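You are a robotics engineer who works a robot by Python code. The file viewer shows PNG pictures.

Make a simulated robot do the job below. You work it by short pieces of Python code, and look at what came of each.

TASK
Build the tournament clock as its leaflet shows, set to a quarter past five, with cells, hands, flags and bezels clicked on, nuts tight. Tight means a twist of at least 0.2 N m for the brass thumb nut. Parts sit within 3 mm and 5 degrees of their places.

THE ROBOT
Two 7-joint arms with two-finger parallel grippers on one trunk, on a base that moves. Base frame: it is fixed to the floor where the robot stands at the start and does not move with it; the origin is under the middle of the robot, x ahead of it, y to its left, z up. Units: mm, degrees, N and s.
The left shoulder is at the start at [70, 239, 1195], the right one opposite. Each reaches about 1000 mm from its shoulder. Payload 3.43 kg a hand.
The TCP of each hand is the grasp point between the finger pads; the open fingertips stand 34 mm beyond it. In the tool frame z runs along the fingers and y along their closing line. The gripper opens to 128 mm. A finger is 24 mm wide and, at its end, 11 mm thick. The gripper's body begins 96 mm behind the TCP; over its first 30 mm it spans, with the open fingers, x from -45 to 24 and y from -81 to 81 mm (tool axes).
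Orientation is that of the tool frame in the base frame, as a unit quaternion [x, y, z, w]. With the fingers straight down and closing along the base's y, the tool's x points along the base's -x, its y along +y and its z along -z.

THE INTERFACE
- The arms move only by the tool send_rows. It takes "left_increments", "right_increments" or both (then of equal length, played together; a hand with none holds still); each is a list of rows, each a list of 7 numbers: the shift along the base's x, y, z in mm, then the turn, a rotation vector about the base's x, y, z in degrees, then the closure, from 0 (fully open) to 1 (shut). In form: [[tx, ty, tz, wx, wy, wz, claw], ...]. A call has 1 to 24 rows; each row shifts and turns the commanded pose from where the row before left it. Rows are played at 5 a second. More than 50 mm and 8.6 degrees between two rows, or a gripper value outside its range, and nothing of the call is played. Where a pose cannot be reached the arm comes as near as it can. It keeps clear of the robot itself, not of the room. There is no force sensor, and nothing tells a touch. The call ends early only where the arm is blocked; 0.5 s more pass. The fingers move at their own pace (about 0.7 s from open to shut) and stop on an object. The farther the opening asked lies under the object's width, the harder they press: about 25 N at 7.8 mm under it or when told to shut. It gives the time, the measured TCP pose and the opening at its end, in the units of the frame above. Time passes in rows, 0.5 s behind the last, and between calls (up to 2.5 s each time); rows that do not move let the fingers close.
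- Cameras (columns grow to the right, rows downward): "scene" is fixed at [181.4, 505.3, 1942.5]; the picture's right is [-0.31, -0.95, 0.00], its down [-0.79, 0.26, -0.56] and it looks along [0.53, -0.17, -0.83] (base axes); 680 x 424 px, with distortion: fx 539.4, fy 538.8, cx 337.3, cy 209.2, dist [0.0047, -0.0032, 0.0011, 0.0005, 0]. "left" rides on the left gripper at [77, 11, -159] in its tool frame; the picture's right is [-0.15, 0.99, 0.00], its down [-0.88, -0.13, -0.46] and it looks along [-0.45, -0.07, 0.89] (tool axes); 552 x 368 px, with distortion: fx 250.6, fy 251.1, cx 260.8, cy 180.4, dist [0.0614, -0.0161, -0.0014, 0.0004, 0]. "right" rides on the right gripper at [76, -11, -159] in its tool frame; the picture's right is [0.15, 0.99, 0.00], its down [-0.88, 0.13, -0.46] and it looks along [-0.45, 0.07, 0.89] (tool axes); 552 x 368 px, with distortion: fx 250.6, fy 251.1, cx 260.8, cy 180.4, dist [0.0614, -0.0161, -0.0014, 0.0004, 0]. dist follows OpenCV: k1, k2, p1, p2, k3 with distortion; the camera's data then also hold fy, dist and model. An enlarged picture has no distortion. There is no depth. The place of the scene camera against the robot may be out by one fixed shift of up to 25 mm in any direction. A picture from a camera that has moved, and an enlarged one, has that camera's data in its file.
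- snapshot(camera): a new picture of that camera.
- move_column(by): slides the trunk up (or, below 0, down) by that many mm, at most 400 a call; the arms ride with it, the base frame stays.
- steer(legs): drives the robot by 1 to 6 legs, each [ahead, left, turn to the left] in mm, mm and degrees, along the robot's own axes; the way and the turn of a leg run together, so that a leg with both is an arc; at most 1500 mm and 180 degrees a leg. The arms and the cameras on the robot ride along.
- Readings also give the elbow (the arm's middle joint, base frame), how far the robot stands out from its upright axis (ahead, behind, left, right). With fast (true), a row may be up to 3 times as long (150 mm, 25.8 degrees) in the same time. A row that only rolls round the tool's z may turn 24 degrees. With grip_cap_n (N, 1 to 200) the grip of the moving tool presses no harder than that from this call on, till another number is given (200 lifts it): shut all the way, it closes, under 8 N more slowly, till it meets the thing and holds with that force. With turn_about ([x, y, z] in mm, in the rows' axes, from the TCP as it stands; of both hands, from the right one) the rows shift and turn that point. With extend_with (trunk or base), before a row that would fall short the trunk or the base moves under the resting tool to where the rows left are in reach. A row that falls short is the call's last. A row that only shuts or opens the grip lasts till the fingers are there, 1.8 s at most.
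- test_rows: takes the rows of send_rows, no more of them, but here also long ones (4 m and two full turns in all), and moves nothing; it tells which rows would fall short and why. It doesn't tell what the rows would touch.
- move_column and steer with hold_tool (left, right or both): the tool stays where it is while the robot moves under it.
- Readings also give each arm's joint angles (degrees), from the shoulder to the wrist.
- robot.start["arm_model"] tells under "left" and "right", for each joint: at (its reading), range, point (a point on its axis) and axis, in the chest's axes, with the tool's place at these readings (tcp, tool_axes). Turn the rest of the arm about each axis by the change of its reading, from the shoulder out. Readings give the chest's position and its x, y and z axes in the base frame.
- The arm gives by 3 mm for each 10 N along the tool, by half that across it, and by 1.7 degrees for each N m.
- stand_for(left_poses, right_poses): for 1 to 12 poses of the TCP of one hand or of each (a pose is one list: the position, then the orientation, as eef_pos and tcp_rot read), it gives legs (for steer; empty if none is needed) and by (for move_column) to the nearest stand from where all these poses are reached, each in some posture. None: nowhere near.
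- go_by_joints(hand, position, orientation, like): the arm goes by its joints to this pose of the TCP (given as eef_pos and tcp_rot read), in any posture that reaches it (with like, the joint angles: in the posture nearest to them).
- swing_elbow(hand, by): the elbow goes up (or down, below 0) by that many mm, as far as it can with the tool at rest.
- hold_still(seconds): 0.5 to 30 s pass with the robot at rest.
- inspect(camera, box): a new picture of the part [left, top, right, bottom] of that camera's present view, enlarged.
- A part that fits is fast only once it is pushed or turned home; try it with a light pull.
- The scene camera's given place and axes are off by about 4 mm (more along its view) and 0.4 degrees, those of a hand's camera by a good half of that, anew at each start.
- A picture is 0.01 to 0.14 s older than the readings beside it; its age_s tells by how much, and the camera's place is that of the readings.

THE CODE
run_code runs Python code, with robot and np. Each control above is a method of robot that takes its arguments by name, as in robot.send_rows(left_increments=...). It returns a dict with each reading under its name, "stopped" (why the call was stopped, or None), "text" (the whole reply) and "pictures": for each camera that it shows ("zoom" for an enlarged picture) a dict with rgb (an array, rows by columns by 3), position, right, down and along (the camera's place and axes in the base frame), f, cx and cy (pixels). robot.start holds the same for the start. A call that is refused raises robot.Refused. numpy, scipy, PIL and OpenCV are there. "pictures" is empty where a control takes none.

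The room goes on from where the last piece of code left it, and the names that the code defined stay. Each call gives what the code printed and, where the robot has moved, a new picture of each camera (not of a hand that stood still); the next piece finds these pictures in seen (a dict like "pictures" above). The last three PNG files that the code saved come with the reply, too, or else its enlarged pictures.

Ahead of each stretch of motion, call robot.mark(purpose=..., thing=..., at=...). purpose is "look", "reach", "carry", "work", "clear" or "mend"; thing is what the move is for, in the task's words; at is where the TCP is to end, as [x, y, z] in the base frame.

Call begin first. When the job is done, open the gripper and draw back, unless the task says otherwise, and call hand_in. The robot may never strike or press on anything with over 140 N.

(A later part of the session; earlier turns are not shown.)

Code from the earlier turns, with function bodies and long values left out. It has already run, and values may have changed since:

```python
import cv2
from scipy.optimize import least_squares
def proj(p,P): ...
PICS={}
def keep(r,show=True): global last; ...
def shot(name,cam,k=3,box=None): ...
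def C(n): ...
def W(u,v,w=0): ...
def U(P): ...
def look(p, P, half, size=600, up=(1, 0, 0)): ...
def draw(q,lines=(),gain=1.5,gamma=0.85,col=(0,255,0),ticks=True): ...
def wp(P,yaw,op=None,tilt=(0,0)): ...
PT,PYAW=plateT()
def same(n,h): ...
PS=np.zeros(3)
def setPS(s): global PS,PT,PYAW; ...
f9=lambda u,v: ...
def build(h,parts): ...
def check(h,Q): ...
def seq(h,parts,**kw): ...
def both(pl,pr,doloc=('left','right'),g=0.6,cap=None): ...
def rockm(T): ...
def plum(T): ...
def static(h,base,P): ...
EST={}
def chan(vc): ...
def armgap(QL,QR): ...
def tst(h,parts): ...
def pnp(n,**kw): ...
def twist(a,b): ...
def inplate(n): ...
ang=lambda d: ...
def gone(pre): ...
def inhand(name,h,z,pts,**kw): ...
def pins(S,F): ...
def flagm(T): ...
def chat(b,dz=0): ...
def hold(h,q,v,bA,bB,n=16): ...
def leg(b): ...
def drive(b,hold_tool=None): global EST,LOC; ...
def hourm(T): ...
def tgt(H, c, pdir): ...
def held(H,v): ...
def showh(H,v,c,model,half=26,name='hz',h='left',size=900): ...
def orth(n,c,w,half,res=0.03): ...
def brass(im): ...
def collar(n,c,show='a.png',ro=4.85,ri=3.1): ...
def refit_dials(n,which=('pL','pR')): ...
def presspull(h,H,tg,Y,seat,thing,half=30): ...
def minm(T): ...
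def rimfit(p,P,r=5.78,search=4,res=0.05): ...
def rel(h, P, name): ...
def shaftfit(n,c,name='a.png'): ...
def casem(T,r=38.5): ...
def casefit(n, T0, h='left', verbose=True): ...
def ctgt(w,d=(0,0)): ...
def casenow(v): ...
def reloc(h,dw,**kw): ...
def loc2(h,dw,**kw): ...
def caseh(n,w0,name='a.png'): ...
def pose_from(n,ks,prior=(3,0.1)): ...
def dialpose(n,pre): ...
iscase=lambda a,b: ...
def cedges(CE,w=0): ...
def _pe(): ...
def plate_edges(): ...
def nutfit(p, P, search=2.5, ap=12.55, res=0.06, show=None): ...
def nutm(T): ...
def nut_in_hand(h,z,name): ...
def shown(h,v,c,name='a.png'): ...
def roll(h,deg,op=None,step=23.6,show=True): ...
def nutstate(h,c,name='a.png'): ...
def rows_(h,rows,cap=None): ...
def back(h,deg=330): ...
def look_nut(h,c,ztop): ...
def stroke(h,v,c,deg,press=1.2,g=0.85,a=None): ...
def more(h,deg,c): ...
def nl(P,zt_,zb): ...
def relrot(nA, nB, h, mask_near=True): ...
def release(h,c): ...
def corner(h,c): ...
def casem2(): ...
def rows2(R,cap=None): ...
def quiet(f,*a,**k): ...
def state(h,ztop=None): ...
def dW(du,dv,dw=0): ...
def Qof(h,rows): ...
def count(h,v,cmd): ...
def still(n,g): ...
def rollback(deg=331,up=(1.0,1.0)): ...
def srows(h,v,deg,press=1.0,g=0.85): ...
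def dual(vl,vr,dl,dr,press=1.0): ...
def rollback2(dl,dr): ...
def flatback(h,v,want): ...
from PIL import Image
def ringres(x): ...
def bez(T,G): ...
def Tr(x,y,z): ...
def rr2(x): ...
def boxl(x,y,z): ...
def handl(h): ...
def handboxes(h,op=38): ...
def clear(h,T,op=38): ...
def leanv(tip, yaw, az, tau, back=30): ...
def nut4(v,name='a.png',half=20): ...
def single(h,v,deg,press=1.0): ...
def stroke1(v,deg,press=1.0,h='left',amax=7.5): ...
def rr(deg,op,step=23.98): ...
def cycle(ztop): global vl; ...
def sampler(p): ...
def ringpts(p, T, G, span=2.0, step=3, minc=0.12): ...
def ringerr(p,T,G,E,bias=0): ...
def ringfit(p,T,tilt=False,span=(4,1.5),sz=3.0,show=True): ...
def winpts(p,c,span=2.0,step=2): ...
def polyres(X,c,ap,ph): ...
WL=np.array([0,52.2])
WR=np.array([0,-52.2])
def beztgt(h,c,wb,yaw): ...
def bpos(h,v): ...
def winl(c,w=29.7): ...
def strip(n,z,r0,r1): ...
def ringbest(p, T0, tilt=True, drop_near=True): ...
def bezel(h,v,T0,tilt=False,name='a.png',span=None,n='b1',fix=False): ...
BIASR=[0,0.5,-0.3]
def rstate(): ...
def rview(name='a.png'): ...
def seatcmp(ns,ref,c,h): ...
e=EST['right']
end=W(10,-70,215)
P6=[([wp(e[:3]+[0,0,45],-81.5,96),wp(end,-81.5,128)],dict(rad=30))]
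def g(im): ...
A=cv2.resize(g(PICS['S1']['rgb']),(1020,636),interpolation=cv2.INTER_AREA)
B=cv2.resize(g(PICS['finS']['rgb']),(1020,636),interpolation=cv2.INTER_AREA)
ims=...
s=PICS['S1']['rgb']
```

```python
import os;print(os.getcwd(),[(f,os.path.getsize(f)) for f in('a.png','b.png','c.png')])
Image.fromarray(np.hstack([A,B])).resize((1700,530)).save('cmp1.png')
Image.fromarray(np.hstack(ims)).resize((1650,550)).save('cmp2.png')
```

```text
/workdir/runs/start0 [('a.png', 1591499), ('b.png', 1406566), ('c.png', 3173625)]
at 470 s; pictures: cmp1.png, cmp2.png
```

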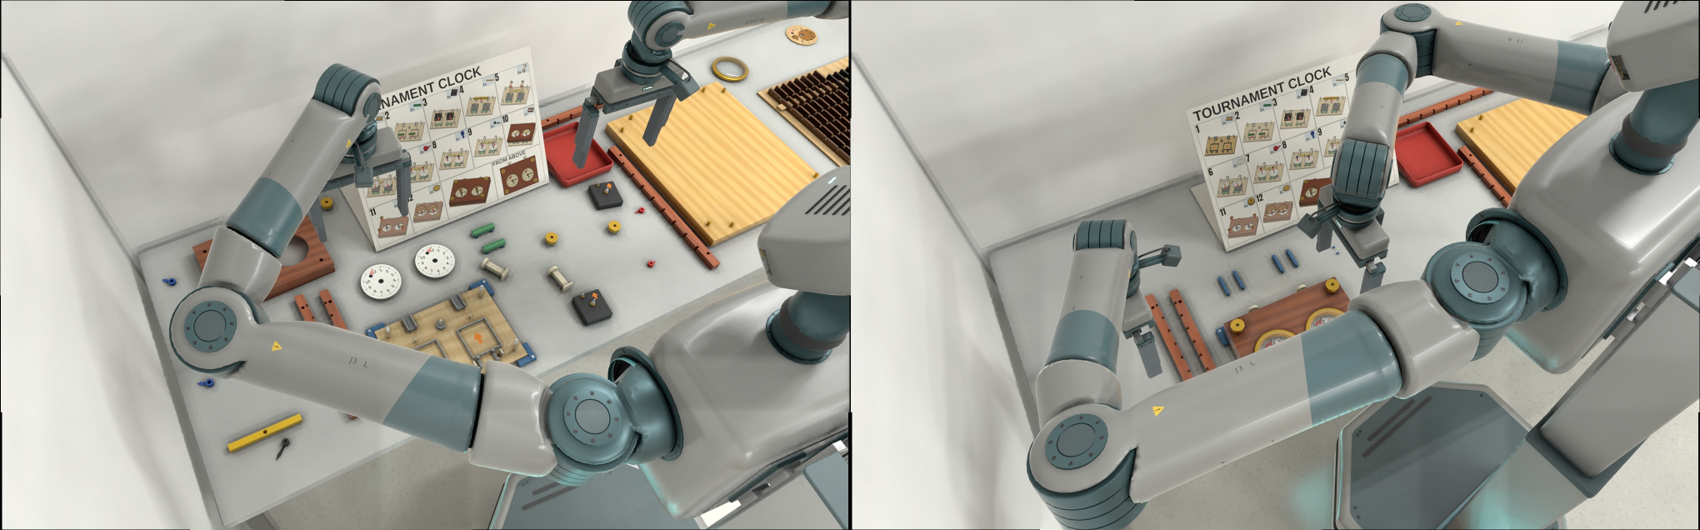

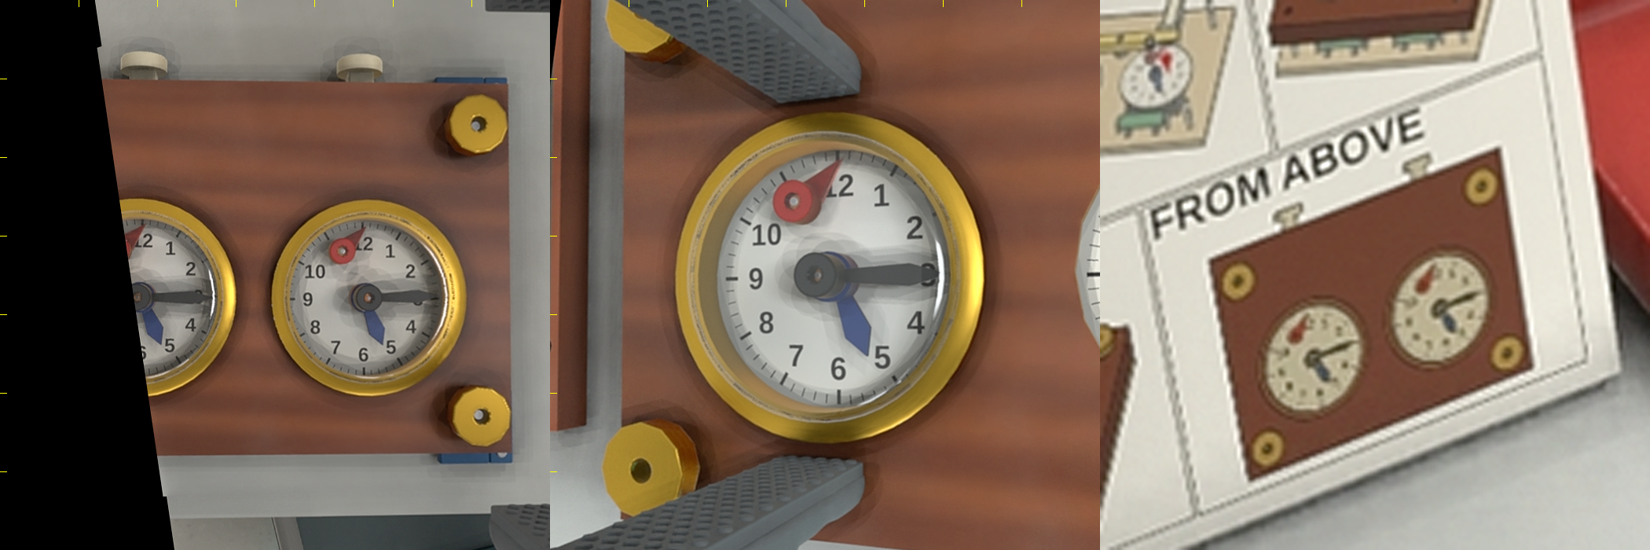

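Request:
hand_in()

```text
Handed in.
```

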